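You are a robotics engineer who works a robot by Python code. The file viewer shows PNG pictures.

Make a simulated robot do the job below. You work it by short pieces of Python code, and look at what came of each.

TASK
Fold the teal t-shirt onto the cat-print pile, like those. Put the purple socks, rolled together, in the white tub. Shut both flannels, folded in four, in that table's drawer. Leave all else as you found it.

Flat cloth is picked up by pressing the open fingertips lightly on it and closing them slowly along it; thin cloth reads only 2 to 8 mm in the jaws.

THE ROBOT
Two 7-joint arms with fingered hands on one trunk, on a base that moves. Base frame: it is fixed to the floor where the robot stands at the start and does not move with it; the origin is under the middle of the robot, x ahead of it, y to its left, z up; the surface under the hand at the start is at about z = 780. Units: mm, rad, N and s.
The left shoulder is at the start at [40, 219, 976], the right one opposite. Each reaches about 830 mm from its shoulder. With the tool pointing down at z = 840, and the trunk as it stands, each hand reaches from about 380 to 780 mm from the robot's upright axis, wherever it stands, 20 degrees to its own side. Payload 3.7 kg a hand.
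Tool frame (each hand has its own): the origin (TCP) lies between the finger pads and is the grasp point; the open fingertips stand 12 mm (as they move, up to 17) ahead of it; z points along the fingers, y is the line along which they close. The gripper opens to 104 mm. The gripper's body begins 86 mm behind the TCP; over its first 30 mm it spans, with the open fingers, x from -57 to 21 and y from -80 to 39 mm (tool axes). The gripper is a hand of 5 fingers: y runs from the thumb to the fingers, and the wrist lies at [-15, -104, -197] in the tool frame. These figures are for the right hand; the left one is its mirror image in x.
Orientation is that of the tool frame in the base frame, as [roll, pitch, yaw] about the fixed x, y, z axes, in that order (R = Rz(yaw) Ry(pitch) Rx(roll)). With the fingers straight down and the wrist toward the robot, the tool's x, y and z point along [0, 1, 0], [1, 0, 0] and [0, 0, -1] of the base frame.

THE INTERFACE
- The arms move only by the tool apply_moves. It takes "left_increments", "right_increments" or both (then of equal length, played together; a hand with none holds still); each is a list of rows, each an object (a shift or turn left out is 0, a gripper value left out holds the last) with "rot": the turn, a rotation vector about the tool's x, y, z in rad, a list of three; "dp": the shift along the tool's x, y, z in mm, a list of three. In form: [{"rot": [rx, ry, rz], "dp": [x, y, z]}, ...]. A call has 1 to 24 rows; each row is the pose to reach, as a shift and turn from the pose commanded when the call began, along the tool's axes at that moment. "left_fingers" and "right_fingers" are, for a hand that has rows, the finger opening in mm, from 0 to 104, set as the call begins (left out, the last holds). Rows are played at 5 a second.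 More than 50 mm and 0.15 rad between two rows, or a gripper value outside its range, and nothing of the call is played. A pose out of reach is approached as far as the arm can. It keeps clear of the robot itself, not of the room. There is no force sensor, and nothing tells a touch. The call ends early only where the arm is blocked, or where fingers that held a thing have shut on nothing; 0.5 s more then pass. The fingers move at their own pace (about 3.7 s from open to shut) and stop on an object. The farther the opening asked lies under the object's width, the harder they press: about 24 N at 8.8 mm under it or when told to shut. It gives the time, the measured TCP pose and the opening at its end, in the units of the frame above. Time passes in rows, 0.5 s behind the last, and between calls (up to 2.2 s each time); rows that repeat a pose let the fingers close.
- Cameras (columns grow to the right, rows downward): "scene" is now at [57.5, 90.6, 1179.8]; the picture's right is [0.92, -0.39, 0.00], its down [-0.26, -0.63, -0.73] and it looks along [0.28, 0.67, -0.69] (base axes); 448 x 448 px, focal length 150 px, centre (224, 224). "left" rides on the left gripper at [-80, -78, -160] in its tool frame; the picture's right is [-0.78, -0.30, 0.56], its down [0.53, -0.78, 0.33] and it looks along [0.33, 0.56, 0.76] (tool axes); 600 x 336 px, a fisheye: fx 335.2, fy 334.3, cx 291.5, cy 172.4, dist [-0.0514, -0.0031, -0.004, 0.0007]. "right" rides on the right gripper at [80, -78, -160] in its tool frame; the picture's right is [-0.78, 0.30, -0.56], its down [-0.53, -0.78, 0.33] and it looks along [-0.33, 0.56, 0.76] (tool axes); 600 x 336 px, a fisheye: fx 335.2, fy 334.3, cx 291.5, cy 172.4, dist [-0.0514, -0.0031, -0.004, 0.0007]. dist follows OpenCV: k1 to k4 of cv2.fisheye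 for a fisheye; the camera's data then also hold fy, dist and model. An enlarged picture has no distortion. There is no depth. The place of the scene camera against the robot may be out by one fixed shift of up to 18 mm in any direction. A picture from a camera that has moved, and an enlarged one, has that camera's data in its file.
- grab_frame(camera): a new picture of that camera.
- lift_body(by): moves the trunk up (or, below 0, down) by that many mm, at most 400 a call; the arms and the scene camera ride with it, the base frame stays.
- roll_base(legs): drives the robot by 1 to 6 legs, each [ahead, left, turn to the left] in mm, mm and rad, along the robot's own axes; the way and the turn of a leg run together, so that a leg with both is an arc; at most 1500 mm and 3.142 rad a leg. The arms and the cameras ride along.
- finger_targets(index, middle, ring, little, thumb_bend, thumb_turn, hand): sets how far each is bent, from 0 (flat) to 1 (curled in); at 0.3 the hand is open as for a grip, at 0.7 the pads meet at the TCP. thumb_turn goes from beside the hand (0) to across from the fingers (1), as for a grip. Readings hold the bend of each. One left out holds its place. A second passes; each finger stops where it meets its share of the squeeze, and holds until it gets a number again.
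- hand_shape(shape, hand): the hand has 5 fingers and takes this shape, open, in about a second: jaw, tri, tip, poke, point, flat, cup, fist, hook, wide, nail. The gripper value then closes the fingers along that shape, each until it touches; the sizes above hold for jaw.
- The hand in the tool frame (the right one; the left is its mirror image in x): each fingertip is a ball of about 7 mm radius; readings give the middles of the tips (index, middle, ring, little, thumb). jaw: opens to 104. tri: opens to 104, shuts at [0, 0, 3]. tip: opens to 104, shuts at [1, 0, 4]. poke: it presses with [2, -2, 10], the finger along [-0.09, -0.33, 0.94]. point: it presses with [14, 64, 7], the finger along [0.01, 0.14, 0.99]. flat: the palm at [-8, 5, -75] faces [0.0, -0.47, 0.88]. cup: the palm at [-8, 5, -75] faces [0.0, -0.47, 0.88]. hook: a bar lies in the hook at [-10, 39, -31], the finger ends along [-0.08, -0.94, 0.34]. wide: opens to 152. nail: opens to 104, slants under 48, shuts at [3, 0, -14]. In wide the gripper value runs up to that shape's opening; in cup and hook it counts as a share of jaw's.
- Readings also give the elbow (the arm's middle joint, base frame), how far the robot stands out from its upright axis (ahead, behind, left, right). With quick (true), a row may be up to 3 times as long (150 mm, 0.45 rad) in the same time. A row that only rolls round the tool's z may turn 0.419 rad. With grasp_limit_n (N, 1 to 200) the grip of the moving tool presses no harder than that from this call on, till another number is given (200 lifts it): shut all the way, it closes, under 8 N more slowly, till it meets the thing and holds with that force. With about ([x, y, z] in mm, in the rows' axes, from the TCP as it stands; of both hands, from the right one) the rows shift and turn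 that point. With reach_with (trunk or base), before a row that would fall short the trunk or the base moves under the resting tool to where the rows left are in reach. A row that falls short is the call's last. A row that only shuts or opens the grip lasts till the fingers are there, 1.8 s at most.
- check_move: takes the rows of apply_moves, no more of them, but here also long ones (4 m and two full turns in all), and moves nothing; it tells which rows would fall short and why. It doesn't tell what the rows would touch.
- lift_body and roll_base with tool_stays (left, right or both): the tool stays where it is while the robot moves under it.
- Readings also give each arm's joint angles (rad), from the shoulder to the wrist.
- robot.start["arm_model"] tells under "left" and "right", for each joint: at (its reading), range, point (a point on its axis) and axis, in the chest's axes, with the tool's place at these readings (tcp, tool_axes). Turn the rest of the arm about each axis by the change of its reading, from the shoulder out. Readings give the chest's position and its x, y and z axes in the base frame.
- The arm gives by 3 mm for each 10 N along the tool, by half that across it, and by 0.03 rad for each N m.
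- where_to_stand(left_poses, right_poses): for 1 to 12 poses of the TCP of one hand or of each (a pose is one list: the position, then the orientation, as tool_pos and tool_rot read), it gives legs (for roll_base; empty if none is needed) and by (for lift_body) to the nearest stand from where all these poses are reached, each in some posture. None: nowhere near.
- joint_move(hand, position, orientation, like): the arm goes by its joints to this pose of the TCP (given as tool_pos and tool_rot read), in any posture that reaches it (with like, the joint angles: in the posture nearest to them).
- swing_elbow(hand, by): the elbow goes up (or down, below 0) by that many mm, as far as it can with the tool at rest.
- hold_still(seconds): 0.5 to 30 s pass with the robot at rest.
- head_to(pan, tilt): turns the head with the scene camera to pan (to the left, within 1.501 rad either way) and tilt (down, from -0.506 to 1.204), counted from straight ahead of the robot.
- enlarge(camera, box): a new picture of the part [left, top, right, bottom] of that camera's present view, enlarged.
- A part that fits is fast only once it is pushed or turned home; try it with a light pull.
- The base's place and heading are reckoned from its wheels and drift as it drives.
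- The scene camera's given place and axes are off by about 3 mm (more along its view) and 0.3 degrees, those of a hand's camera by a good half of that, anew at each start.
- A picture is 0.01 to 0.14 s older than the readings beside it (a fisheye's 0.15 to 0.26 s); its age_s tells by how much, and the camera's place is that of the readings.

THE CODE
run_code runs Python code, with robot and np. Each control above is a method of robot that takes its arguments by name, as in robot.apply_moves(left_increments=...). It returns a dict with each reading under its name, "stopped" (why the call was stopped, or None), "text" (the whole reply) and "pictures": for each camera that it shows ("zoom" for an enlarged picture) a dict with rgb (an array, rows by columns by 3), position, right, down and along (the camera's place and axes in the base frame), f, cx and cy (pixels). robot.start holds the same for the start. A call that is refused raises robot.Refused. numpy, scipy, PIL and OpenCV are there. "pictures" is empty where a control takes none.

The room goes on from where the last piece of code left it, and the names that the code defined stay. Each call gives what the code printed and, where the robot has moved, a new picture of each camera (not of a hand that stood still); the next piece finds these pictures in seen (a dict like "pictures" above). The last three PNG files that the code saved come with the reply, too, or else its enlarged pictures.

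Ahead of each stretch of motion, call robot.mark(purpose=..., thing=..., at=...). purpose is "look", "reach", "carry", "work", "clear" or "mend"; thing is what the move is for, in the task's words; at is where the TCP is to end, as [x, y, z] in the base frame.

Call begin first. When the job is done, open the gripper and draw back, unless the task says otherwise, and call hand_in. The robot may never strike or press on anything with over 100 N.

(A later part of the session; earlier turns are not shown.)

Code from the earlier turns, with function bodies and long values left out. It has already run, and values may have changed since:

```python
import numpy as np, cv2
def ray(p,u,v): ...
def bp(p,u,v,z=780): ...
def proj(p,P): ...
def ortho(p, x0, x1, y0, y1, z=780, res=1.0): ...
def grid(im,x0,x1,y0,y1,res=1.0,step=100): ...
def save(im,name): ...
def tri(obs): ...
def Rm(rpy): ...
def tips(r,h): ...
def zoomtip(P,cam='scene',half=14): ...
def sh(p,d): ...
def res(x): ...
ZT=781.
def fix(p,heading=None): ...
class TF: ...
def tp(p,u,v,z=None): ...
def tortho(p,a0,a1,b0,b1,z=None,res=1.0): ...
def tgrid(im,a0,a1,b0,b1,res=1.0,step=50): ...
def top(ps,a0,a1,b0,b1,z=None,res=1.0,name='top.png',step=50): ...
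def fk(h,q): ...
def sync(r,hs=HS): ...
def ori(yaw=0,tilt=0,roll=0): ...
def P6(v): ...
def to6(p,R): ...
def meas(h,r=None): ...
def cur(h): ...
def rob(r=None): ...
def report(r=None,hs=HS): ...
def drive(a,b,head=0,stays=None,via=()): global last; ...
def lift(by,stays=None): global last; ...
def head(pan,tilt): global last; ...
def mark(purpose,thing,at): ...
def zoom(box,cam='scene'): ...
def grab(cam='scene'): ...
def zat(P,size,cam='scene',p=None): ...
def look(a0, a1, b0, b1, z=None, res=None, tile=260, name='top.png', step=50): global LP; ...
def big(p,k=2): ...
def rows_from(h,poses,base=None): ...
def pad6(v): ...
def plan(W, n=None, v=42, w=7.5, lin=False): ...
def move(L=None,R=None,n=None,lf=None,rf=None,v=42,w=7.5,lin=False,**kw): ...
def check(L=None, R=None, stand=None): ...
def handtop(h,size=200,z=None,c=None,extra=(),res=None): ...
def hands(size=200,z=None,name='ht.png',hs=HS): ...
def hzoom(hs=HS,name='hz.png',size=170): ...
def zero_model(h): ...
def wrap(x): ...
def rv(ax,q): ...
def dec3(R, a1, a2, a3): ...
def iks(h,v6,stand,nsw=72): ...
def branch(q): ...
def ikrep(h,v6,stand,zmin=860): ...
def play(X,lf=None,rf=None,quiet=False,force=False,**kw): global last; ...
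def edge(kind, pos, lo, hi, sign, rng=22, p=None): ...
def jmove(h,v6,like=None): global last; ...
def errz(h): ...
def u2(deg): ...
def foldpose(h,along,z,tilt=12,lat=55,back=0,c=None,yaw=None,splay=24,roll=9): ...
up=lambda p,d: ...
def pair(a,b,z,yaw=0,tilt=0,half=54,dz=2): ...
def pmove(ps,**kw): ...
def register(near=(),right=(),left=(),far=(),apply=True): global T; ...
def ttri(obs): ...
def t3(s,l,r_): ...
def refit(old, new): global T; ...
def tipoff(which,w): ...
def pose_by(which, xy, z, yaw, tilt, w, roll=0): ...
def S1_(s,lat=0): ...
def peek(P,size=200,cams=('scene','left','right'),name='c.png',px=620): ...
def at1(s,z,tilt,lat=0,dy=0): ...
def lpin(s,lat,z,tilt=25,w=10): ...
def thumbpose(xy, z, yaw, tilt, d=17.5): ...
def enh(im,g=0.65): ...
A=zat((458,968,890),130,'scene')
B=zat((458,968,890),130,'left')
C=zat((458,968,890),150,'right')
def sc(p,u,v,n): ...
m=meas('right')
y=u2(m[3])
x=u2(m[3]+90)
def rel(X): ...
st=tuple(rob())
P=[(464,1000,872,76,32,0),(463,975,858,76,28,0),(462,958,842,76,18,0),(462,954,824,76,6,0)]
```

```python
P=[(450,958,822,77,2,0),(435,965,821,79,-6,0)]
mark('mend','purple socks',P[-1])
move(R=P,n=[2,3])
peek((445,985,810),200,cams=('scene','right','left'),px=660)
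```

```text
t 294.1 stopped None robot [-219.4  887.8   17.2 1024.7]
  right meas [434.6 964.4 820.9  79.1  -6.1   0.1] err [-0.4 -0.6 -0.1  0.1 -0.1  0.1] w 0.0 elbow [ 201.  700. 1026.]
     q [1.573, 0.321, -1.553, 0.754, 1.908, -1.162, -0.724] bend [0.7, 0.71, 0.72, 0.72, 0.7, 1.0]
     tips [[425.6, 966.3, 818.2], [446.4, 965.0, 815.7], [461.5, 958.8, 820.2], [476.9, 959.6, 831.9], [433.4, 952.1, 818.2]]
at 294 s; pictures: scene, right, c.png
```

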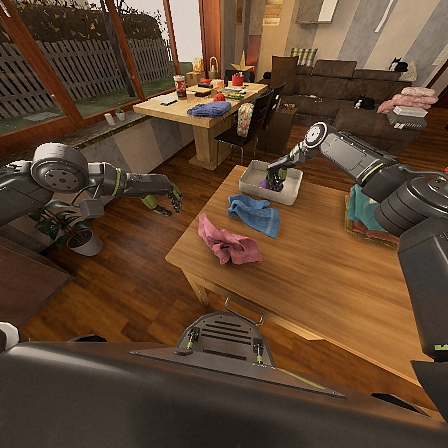

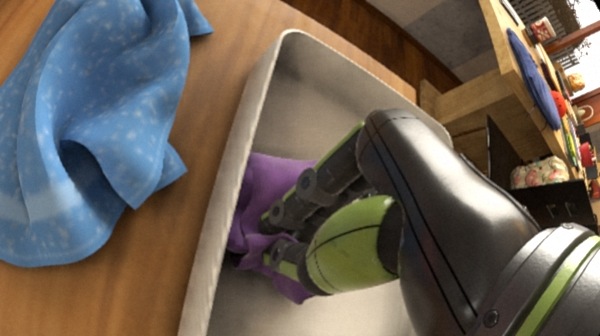

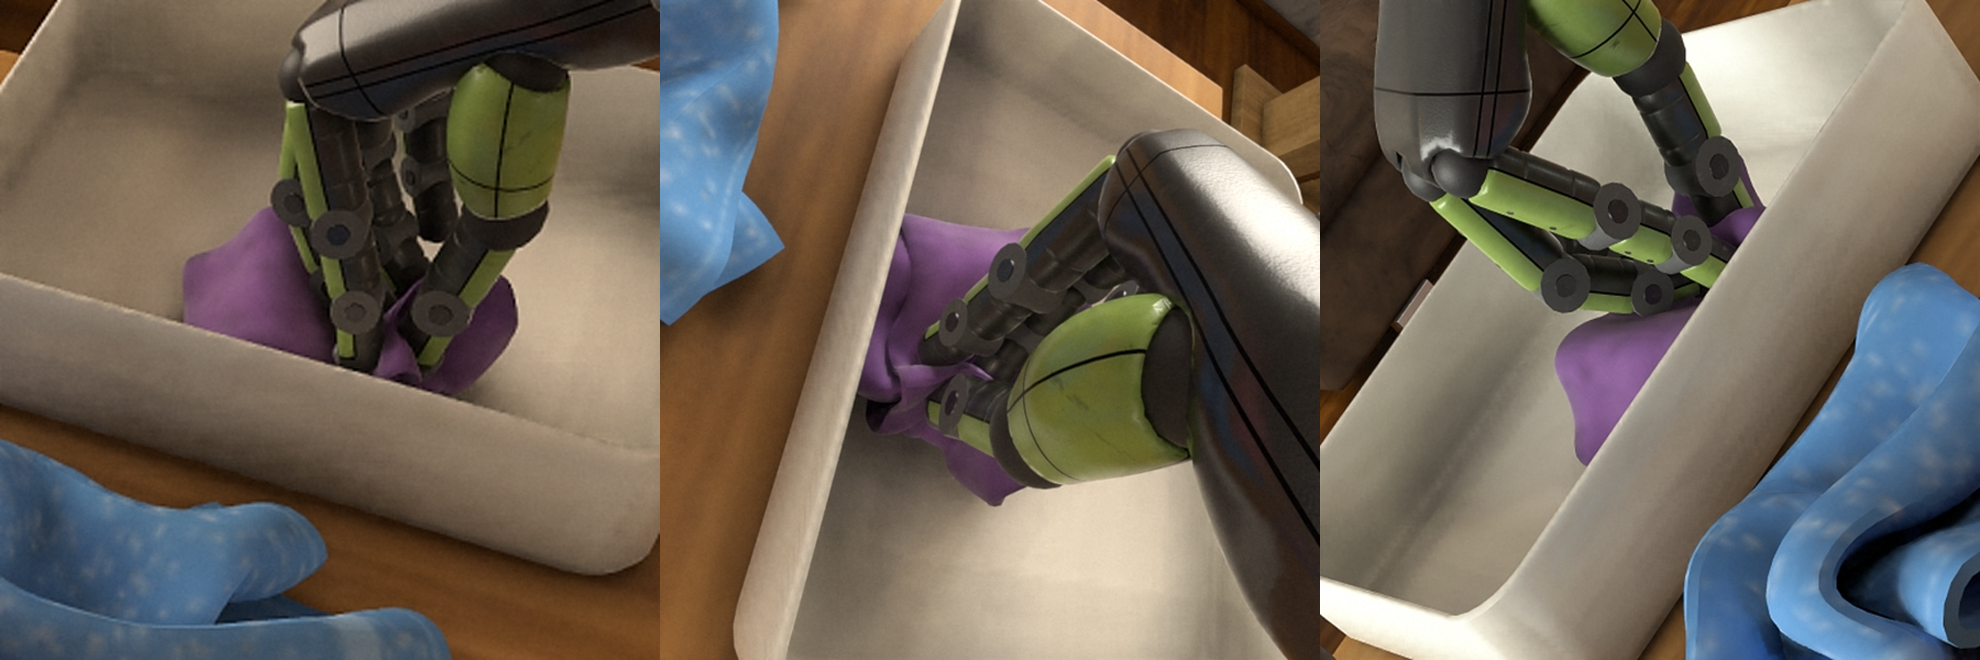

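```python
mark('clear','purple socks',(500,930,915))
P=[(432,966,821,79,-4,0),(433,966,824,79,-2,0),(434,965,828,79,0,0),(436,964,834,79,0,0)]
move(R=P,n=[1,1,1,1],rf=26,lin=True,quiet=True)
move(R=[(446,958,865,74,2,0),(490,930,915,50,2,0)],n=[2,4])
pz=zat((450,985,800),220,'right')
top([pz],370,550,895,1075,z=805,res=0.25,name='s1.png',step=25)
peek((445,985,810),200,cams=('scene','right','left'),px=660)
```

```text
t 297.1 stopped None robot [-219.4  887.8   17.2 1024.5]
  right meas [490.3 929.7 915.   49.8   1.9   0.4] err [ 0.3 -0.3  0.  -0.2 -0.1  0.4] w 26.9 elbow [ 195.  660. 1076.]
     q [1.751, 0.443, -1.649, 0.855, 1.82, -1.007, -0.192] bend [0.6, 0.6, 0.6, 0.6, 0.6, 1.0]
     tips [[498.2, 949.2, 911.7], [511.5, 938.6, 911.9], [524.3, 926.4, 915.0], [536.8, 920.2, 927.9], [476.6, 913.1, 911.5]]
at 297 s; pictures: scene, right, s1.png, c.png
```

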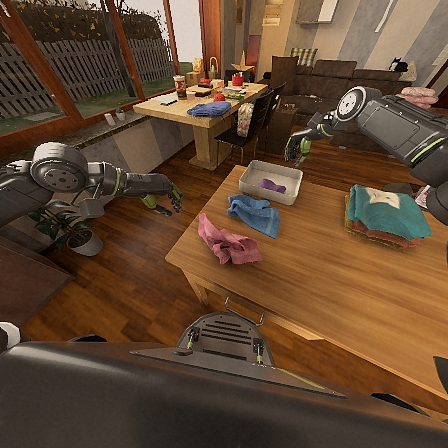

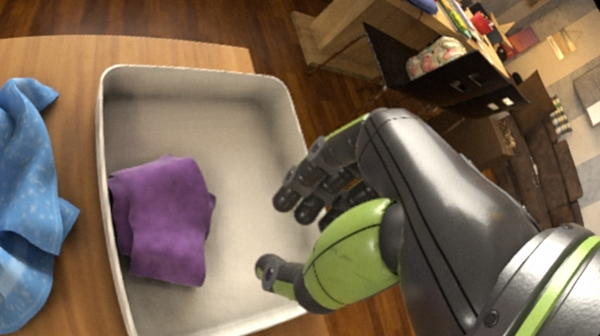

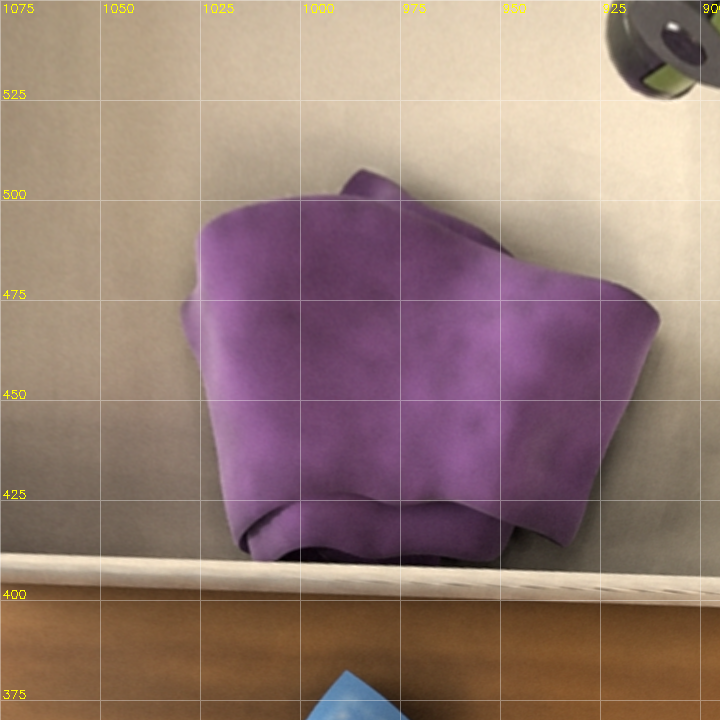

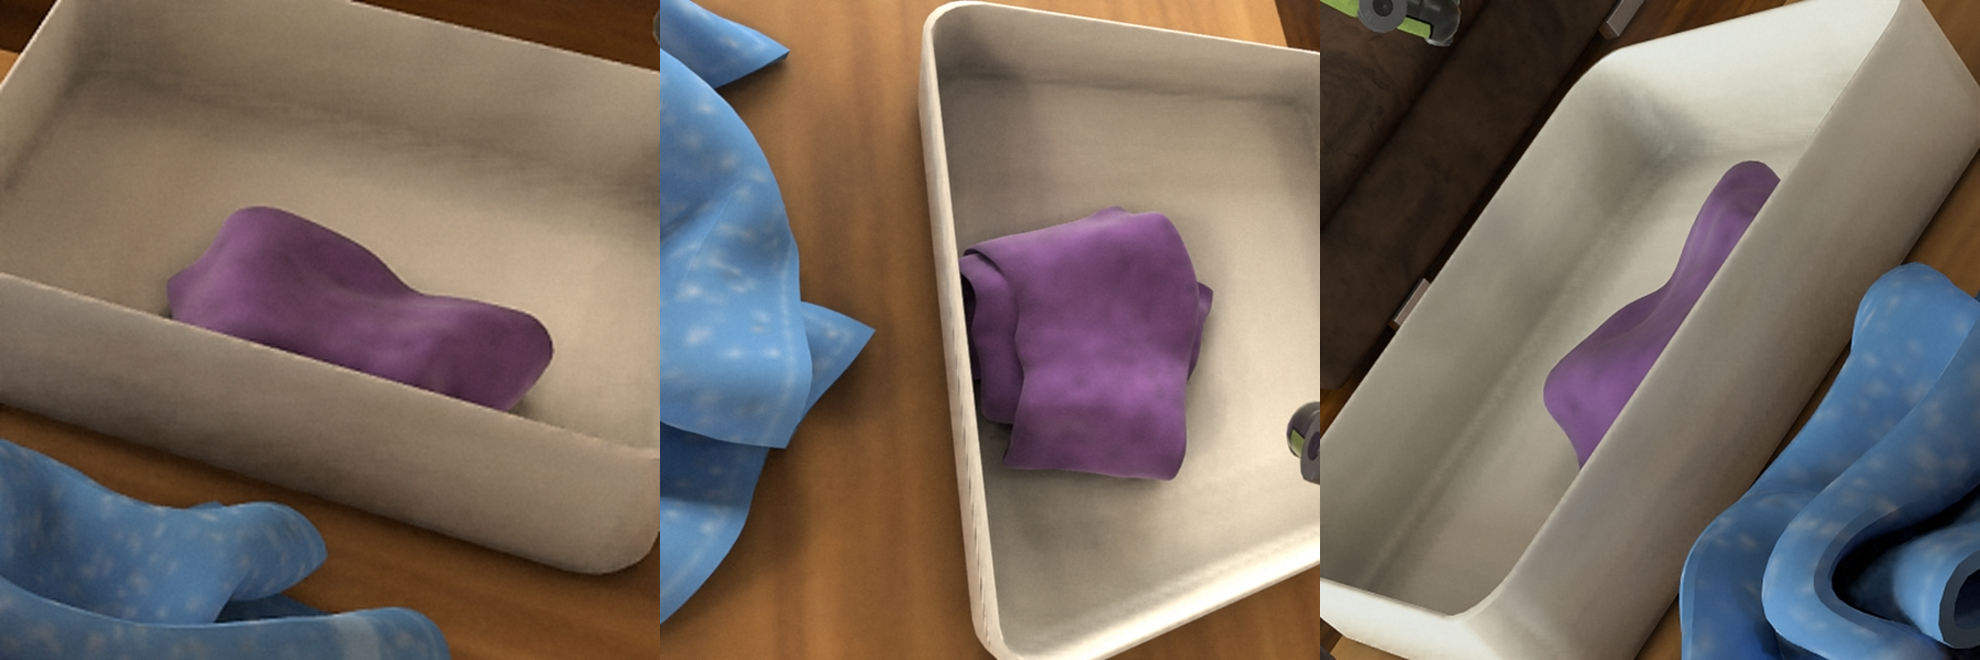

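```python
P=[(470,1005,880,44,0,0),(453,1054,835,40,0,0),(452,1054,800,40,0,0),(452,1015,800,40,0,0),(452,978,800,40,0,0)]
mark('mend','purple socks',P[-1])
move(R=P,n=[3,3,3,4,5],rf=22)
peek((445,930,810),200,cams=('scene','right','left'),px=660)
```

```text
t 301.1 stopped None robot [-219.4  887.8   17.2 1024.6]
  right meas [452.2 977.7 799.6  40.    0.1  -0.1] err [ 0.2 -0.3 -0.4  0.   0.1 -0.1] w 21.6 elbow [ 199.  673. 1049.]
     q [1.67, 0.403, -1.869, 1.107, 1.538, -0.764, 0.384] bend [0.62, 0.62, 0.62, 0.61, 0.62, 1.0]
     tips [[462.4, 993.4, 796.2], [473.6, 980.8, 796.0], [483.8, 968.4, 800.0], [495.2, 959.3, 813.1], [438.0, 965.9, 797.0]]
at 301 s; pictures: scene, right, c.png
```

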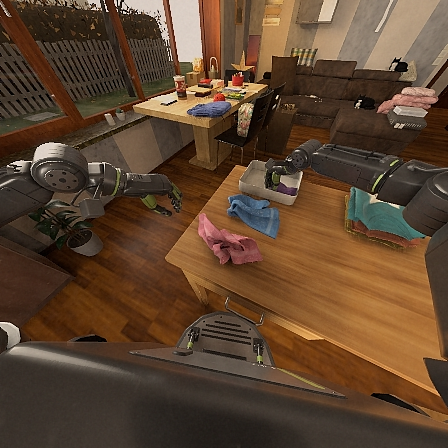

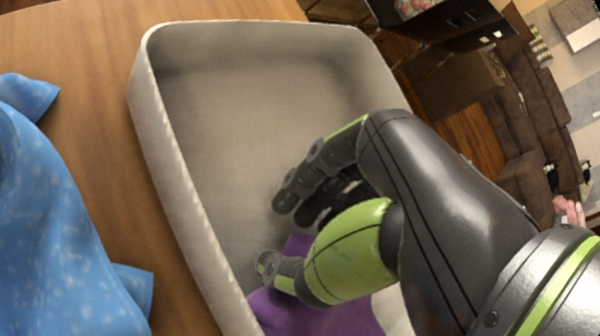

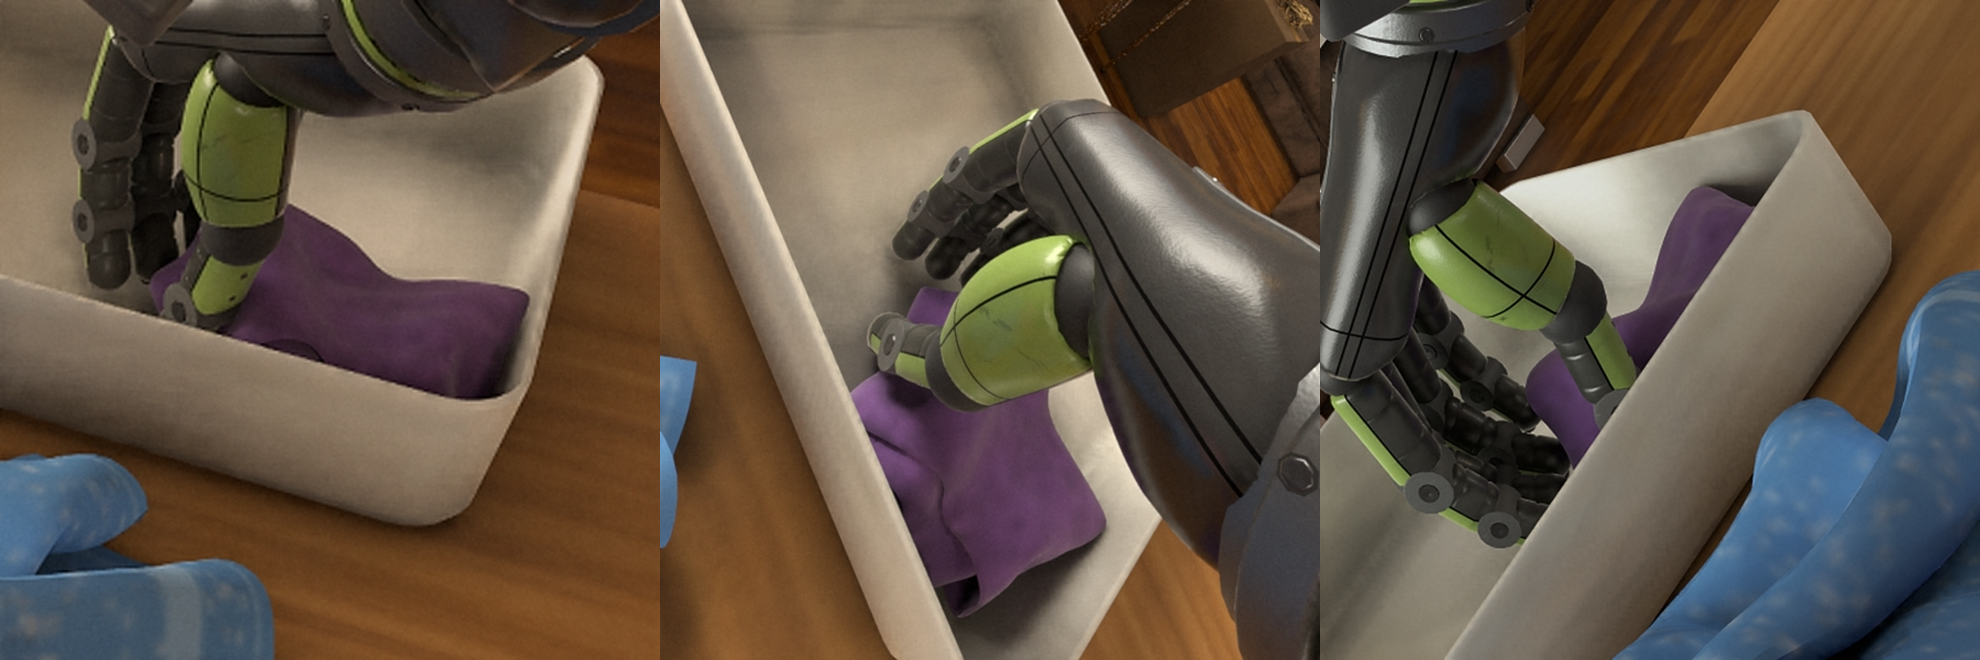

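```python
P=[(452,958,800,40,0,0)]
mark('mend','purple socks',P[-1])
move(R=P,n=[4],quiet=True)
peek((445,920,810),180,cams=('scene','right','left'),px=660)
mark('clear','purple socks',(500,905,925))
move(R=[(453,972,806,40,0,0),(460,975,850,42,0,0),(500,905,925,52,2,0)],n=[2,2,4])
pz=zat((450,925,800),220,'right')
top([pz],370,550,835,1015,z=805,res=0.25,name='s1.png',step=25)
peek((445,920,810),180,cams=('scene','right','left'),px=660,name='c2.png')
```

```text
t 304.3 stopped None robot [-219.4  887.7   17.2 1024.5]
  right meas [499.8 903.8 924.8  51.9   2.    0.1] err [-0.2 -1.2 -0.2 -0.1 -0.   0.1] w 21.6 elbow [ 194.  654. 1079.]
     q [1.763, 0.461, -1.644, 0.785, 1.894, -1.049, -0.332] bend [0.62, 0.62, 0.62, 0.61, 0.62, 1.0]
     tips [[506.6, 921.3, 922.0], [520.1, 911.2, 921.7], [532.7, 901.1, 925.7], [545.4, 894.2, 938.8], [488.4, 889.4, 921.6]]
at 304 s; pictures: scene, right, c.png, s1.png, c2.png
```

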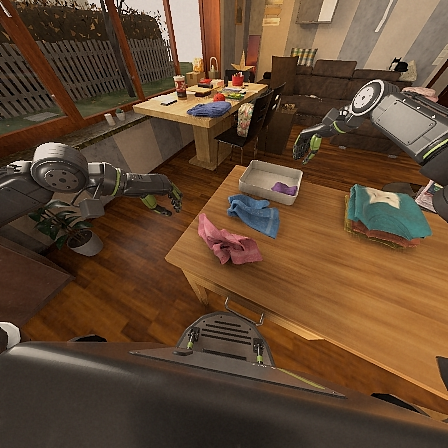

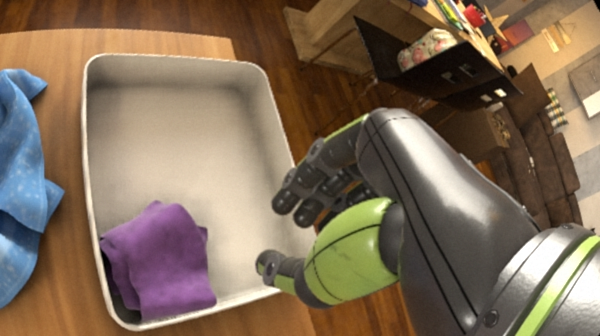

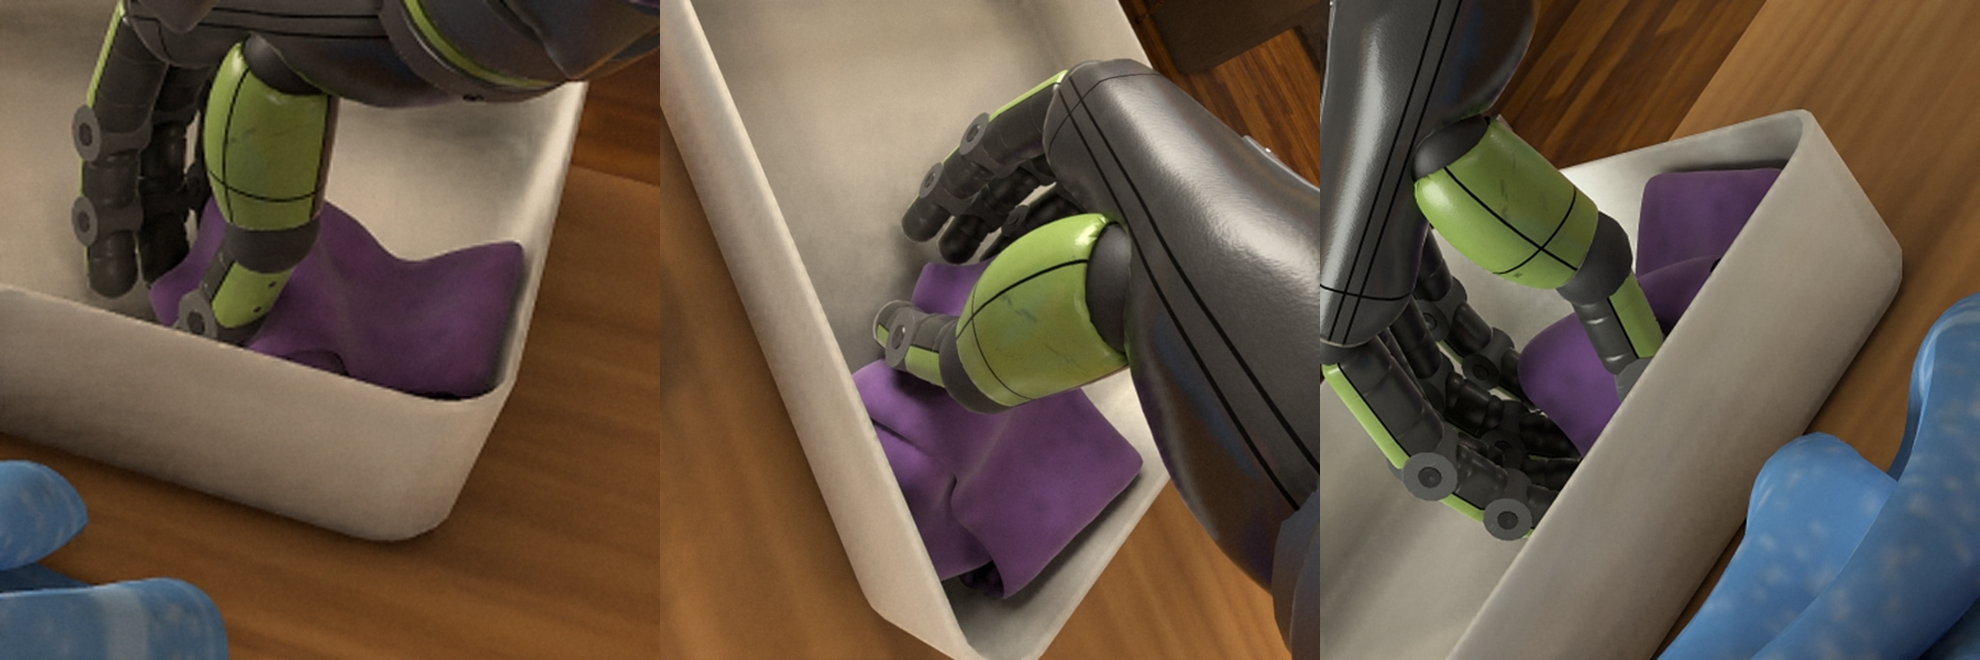

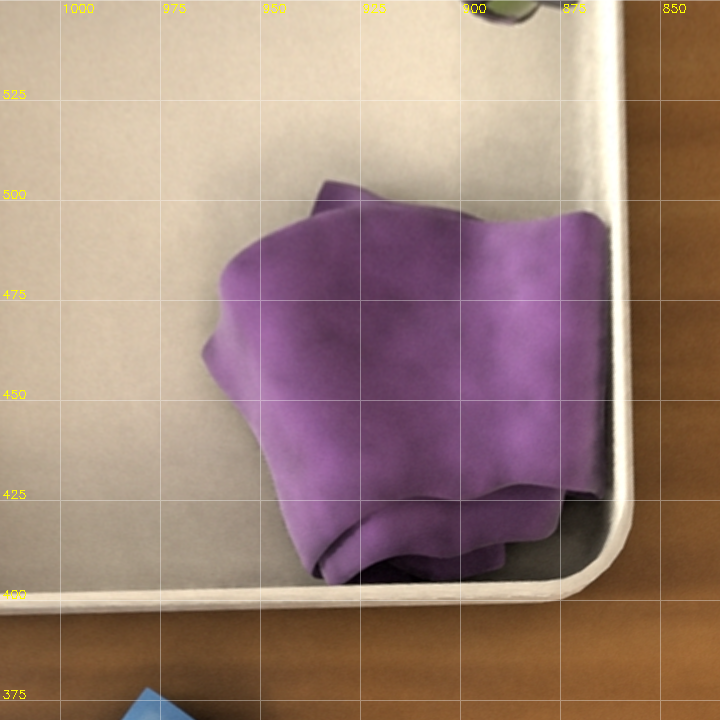

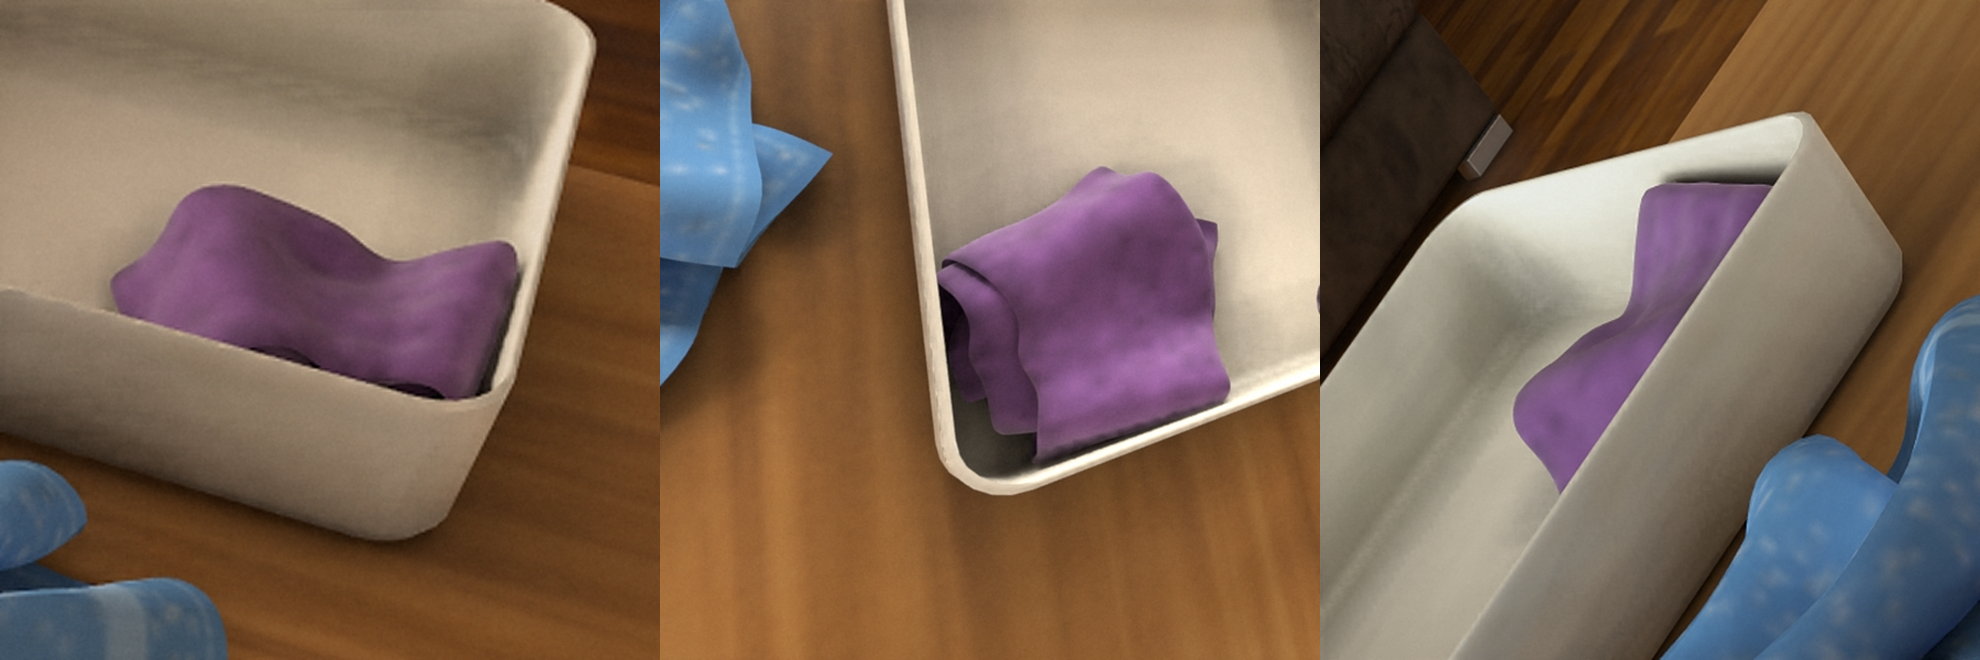

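```python
look(20,470,820,1220,z=ZT+3,res=0.42)
a=zat((140,1050,795),330,'scene')['rgb']; b=zat((300,1010,795),300,'scene')['rgb']
save(np.hstack([enh(cv2.resize(a,(950,950),interpolation=cv2.INTER_CUBIC),0.8),enh(cv2.resize(b,(950,950),interpolation=cv2.INTER_CUBIC),0.8)]),'s1.png')
a=zat((-20,880,715),520,'scene')['rgb']; b=zat((-10,880,720),420,'left')['rgb']
save(np.hstack([enh(cv2.resize(a,(950,950),interpolation=cv2.INTER_CUBIC),0.8),enh(cv2.resize(b,(950,950),interpolation=cv2.INTER_CUBIC),0.8)]),'s2.png')
```

```text
at 304 s; pictures: top.png, s1.png, s2.png
```

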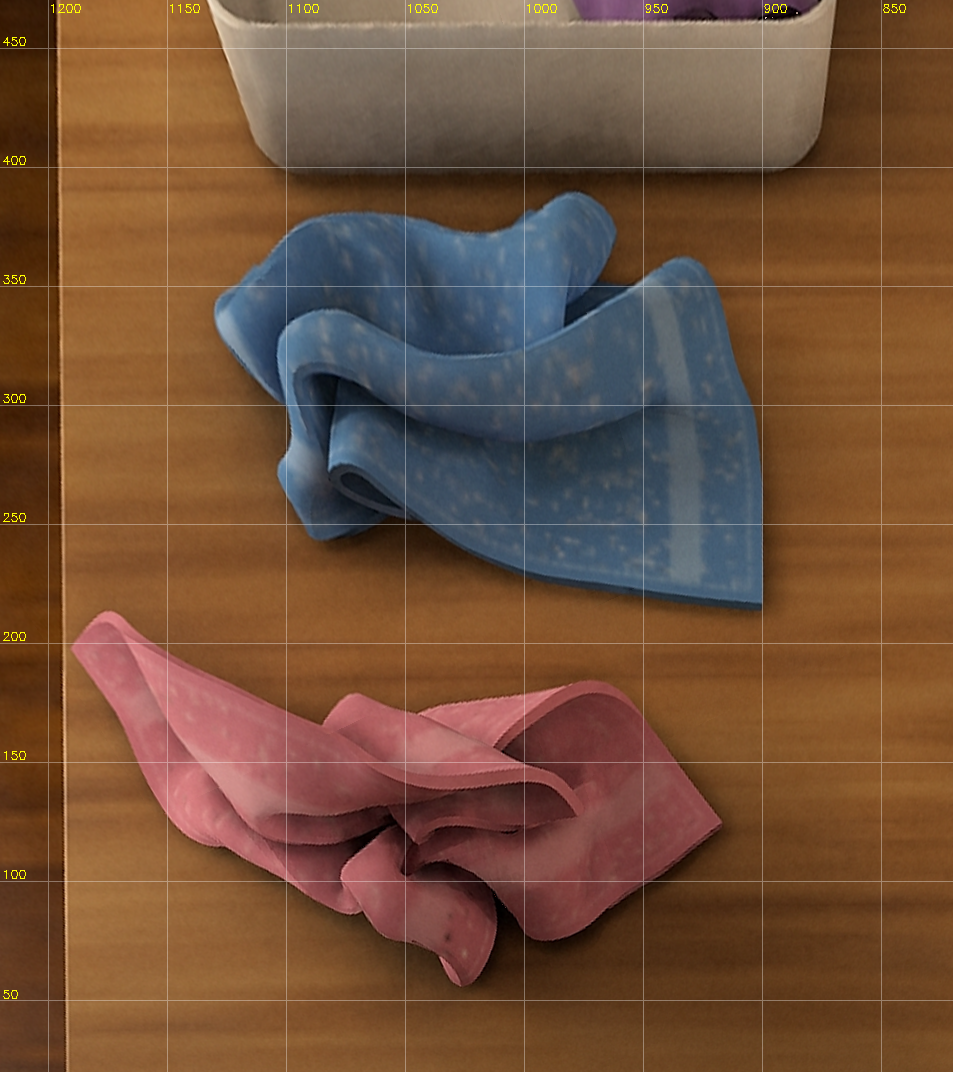

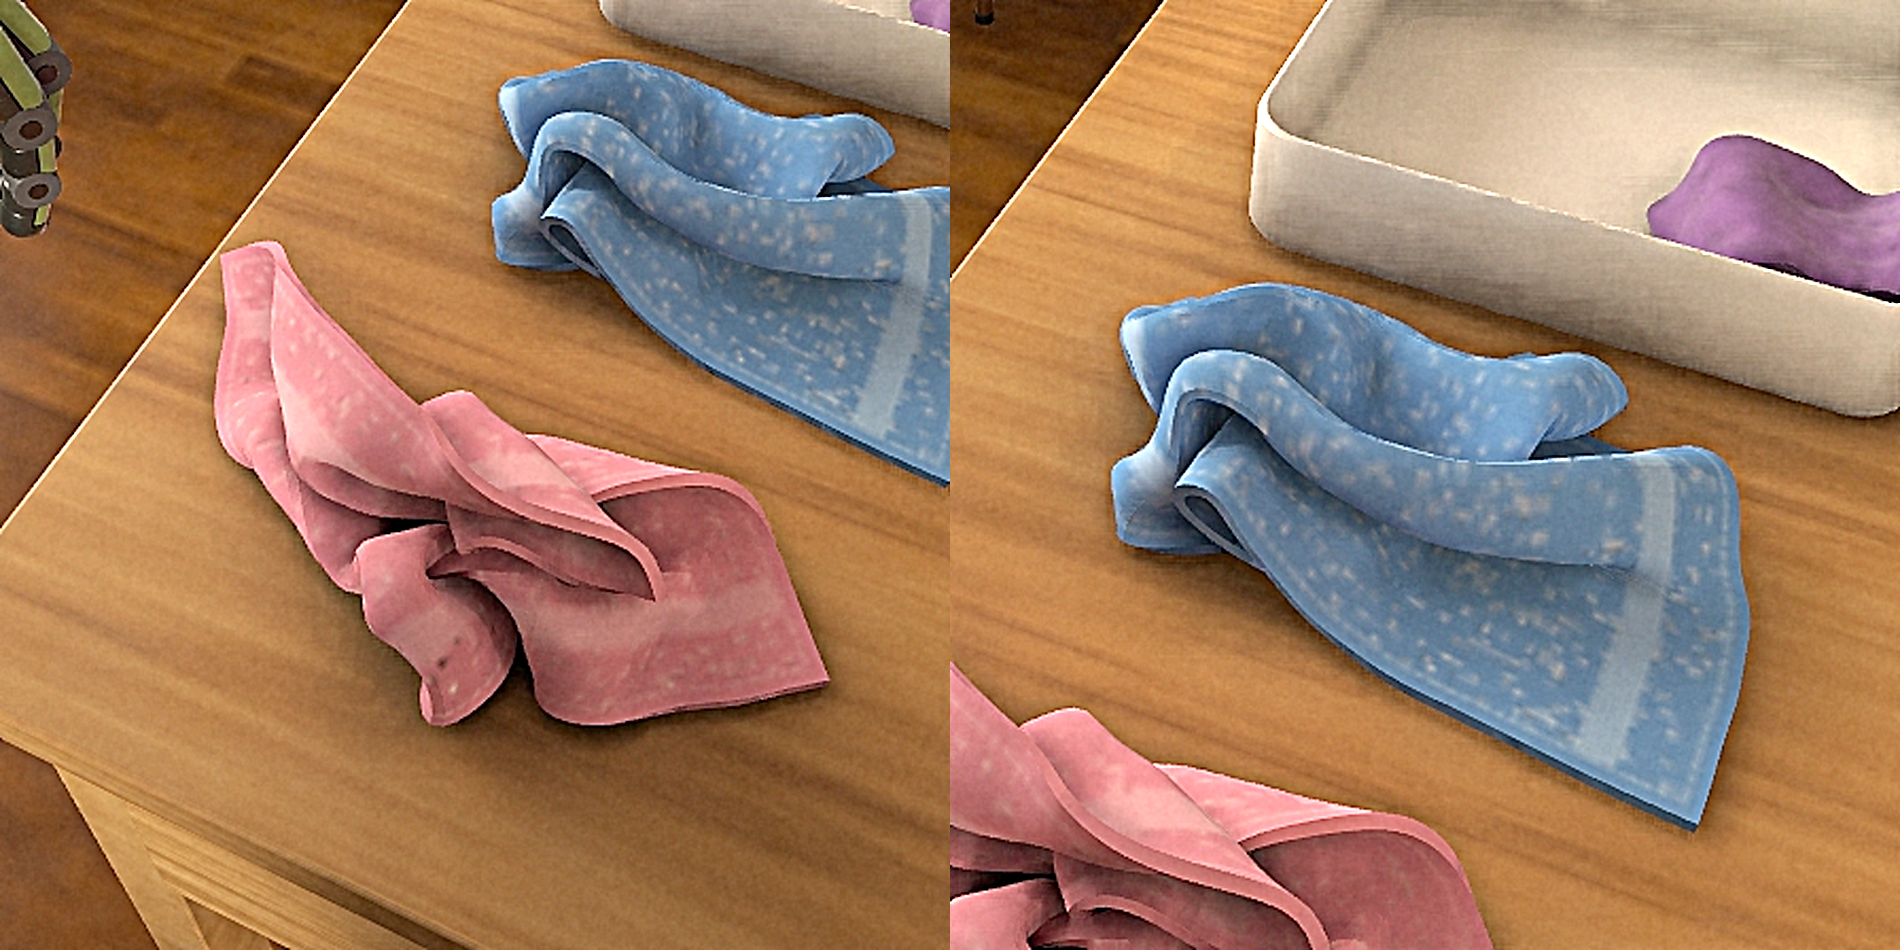

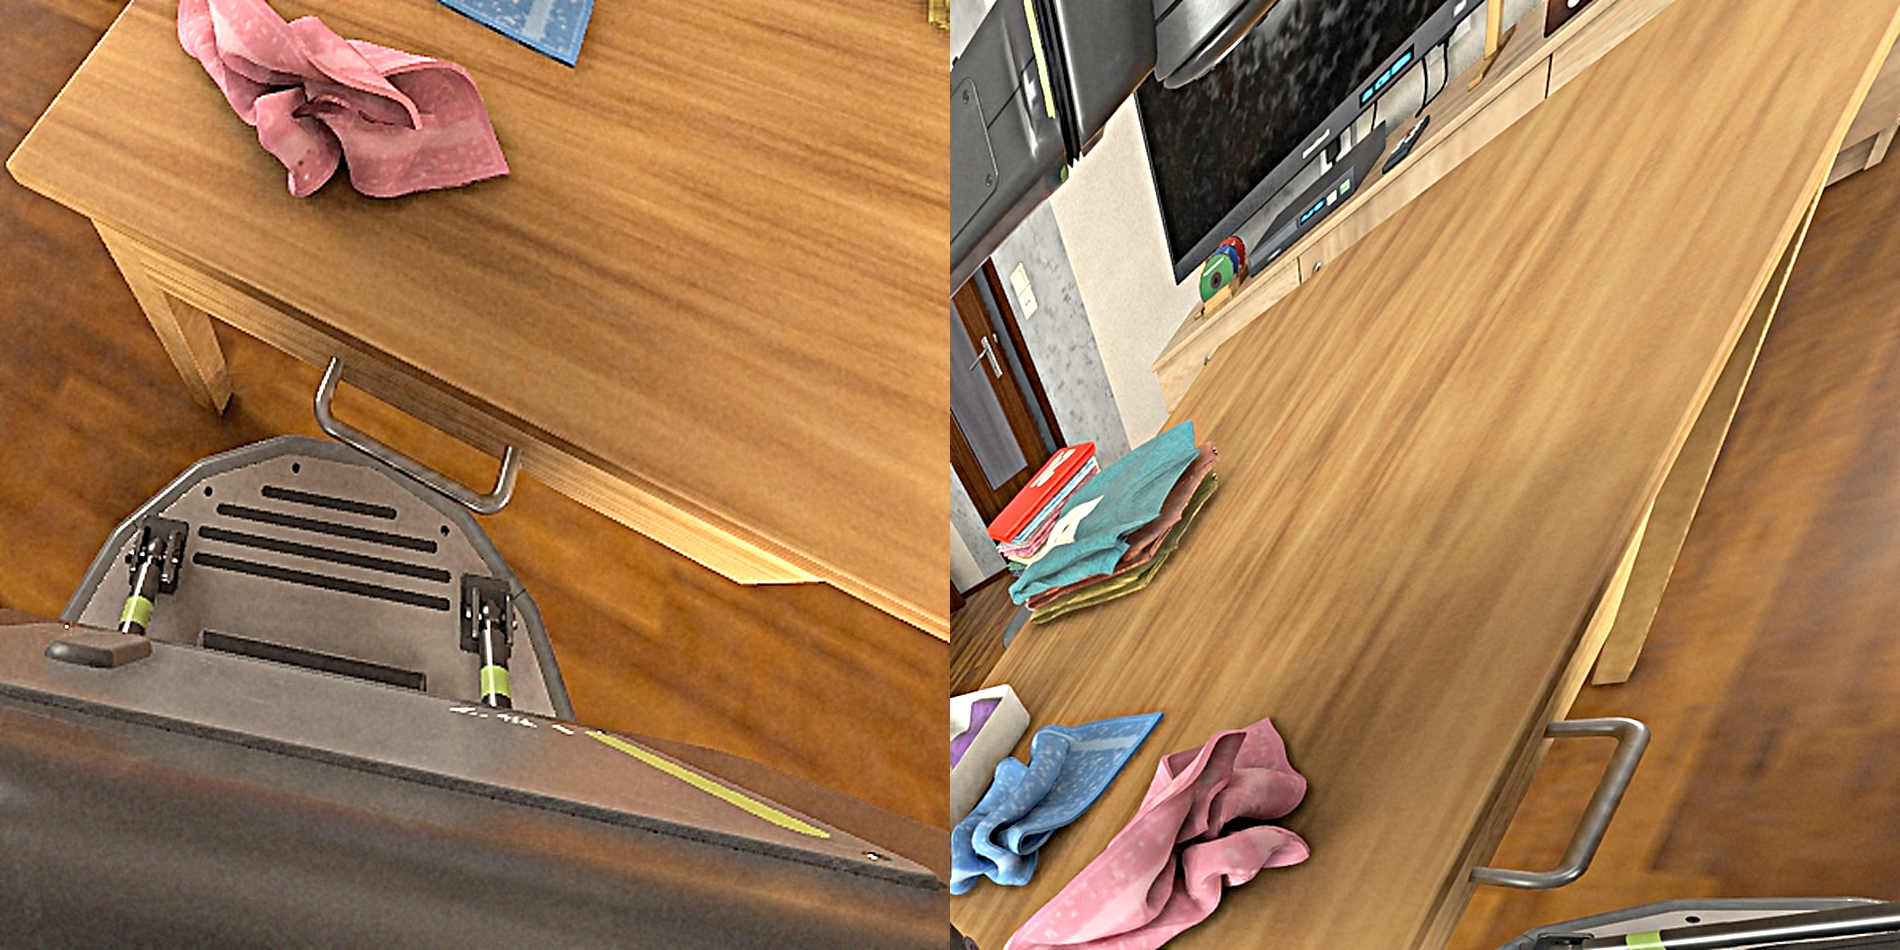

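```python
A=zat((-20,880,715),520,'scene'); B=zat((-10,880,720),420,'left')
for nm,(u,v),(u2_,v2) in (('rootL',(337,360),(522,876)),('rootR',(514,450),(600,730)),('cornerL',(324,422),(622,876)),('cornerR',(495,504),(688,729))):
    print(nm,ttri([sc(A,u,v,950),sc(B,u2_,v2,950)]))
mark('reach','blue flannel',(225,910,795))
move(R=[(430,915,925,50,4,0),(385,1000,915,55,6,0)],n=[3,3],rf=40,quiet=True)
drive(-335,830,0)
report()
p=grab(); save(cv2.resize(p['rgb'],(1000,1000),interpolation=cv2.INTER_CUBIC),'sc.png')
```

```text
rootL (array([ -3. , 971.1, 727.3]), array([1.4, 1.4]))
rootR (array([ -3. , 865.5, 727.4]), array([1.5, 1.5]))
cornerL (array([-35.5, 964.5, 728.8]), array([1.4, 1.4]))
cornerR (array([-32.1, 867.9, 728.1]), array([2.4, 2.4]))
t 308.0 stopped None robot [-339.5  829.6    0.1 1024.1]
  left meas [  49.  1024.2  896.8  -50.1   11.8    0. ] err [0. 0. 0. 0. 0. 0.] w 8.5 elbow [-222. 1356. 1003.]
     q [1.14, 1.374, -0.922, 2.299, 1.627, -0.942, 0.042] bend [0.66, 0.66, 0.66, 0.66, 0.67, 1.0]
     tips [[52.0, 1010.7, 895.5], [65.4, 1021.2, 895.6], [77.7, 1032.5, 899.2], [89.3, 1042.8, 911.9], [41.4, 1033.5, 891.4]]
  right meas [270.9 761.  914.7  37.8   6.   -0. ] err [0. 0. 0. 0. 0. 0.] w 40.7 elbow [ -27.  464. 1097.]
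     q [1.843, 0.534, -1.754, 1.412, 1.63, -0.833, 0.262] bend [0.55, 0.55, 0.55, 0.55, 0.55, 1.0]
     tips [[289.2, 782.3, 913.9], [299.4, 768.9, 914.8], [309.6, 755.4, 917.7], [319.6, 744.9, 930.0], [249.1, 743.9, 909.1]]
at 308 s; pictures: scene, right, left, sc.png
```

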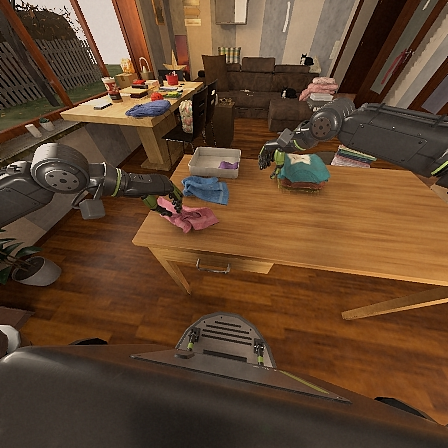

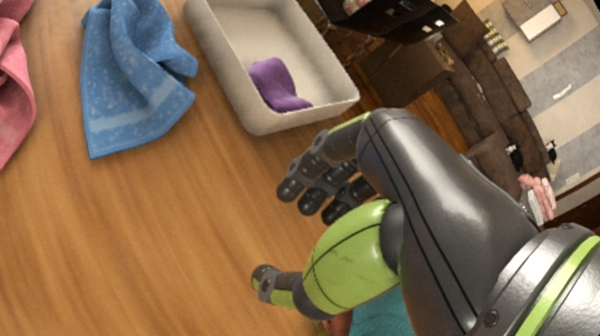

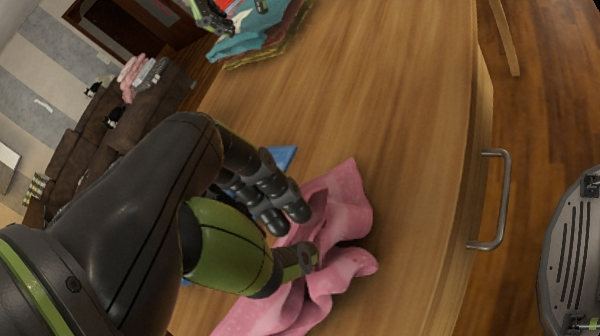

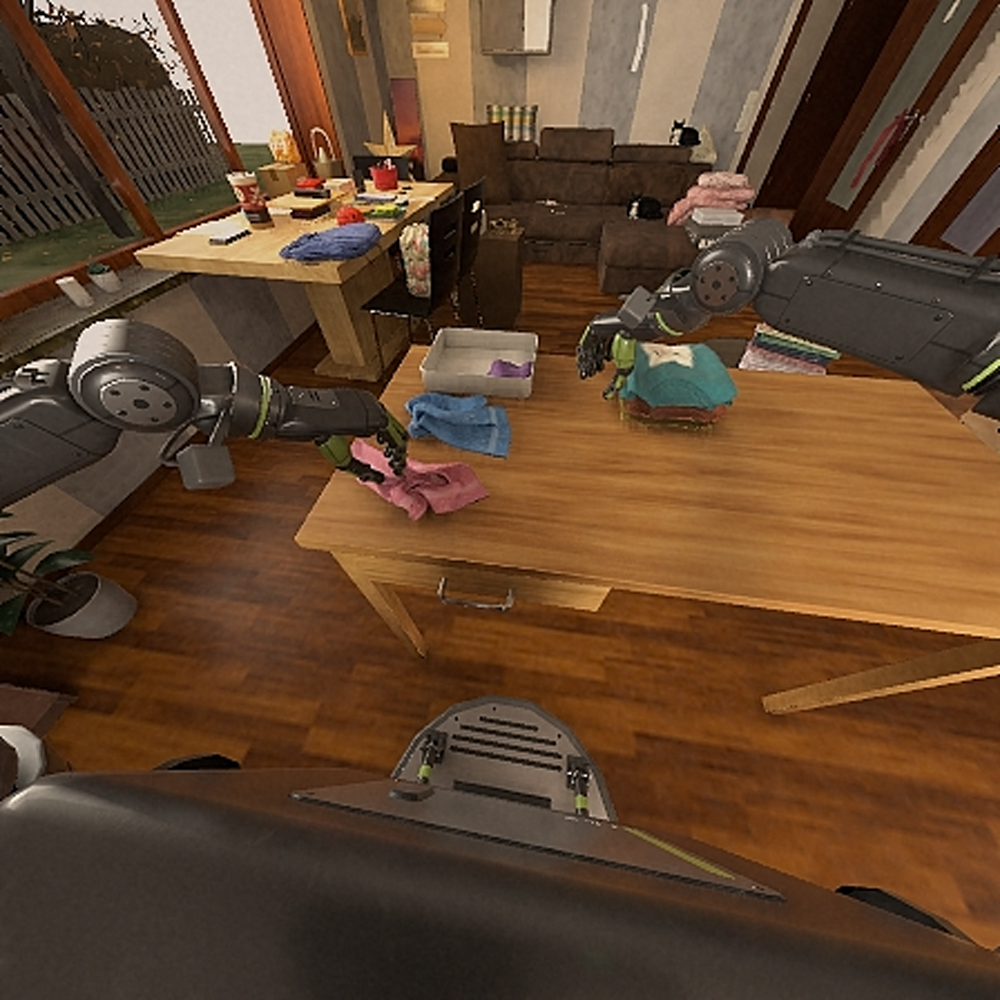

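```python
register(near=((250,350),(400,500),(560,660)),left=((20,80),(450,560)),far=((740,840),),apply=False)
look(-60,420,560,1220,z=ZT+1,res=0.55)
```

```text
edges [-5.  -6.  -7.5  0.5  5.5 10. ] shift [-5.1  8.1] deg -0.07 res [ 0.2  1.4  3.1 -4.7  2.5 -2.5]
at 308 s; pictures: top.png
```

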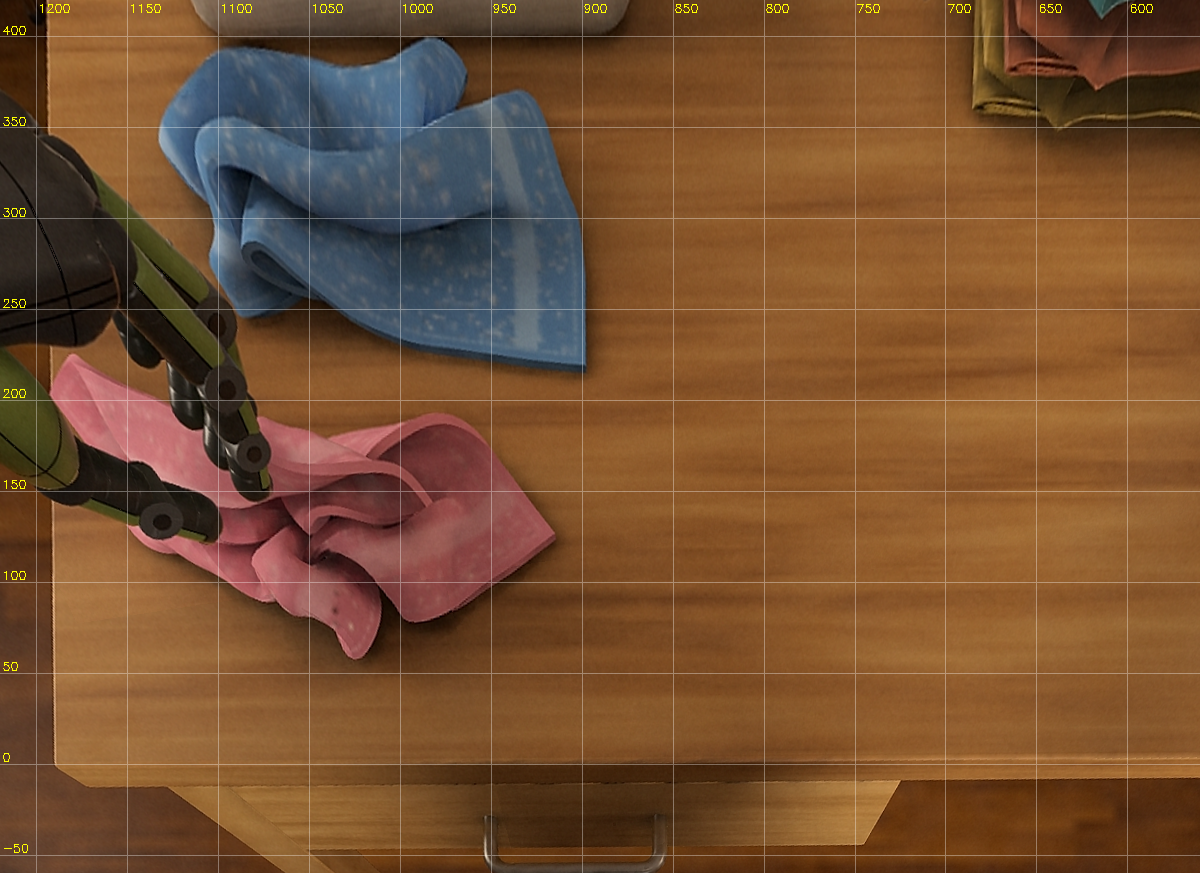

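```python
yaw=46
c=np.array([212.0,900.0])
th=c-9*u2(yaw)
p0=pose_by('T',th,786.5,yaw,6,28); print(np.round(p0,1))
mark('reach','blue flannel',p0)
move(R=[(235,860,865,43,6,0),up(p0,22)],n=[4,4],rf=28,grasp_limit_n=200)
hands(160,ZT+3,hs=('right',))
```

```text
[220.7 909.  791.8  46.    6.    0. ]
t 310.3 stopped None robot [-339.5  829.6    0.1 1024.1]
  right meas [220.8 909.  814.3  46.    5.9  -0.1] err [ 0.1 -0.   0.5 -0.  -0.1 -0.1] w 27.8 elbow [  11.  553. 1061.]
     q [1.703, 0.236, -1.843, 1.431, 1.344, -0.672, 0.578] bend [0.59, 0.59, 0.59, 0.59, 0.59, 1.0]
     tips [[231.4, 928.4, 811.9], [243.4, 916.7, 812.3], [255.6, 904.6, 817.4], [267.5, 895.3, 828.9], [205.8, 892.9, 808.7]]
at 310 s; pictures: scene, right, ht.png
```

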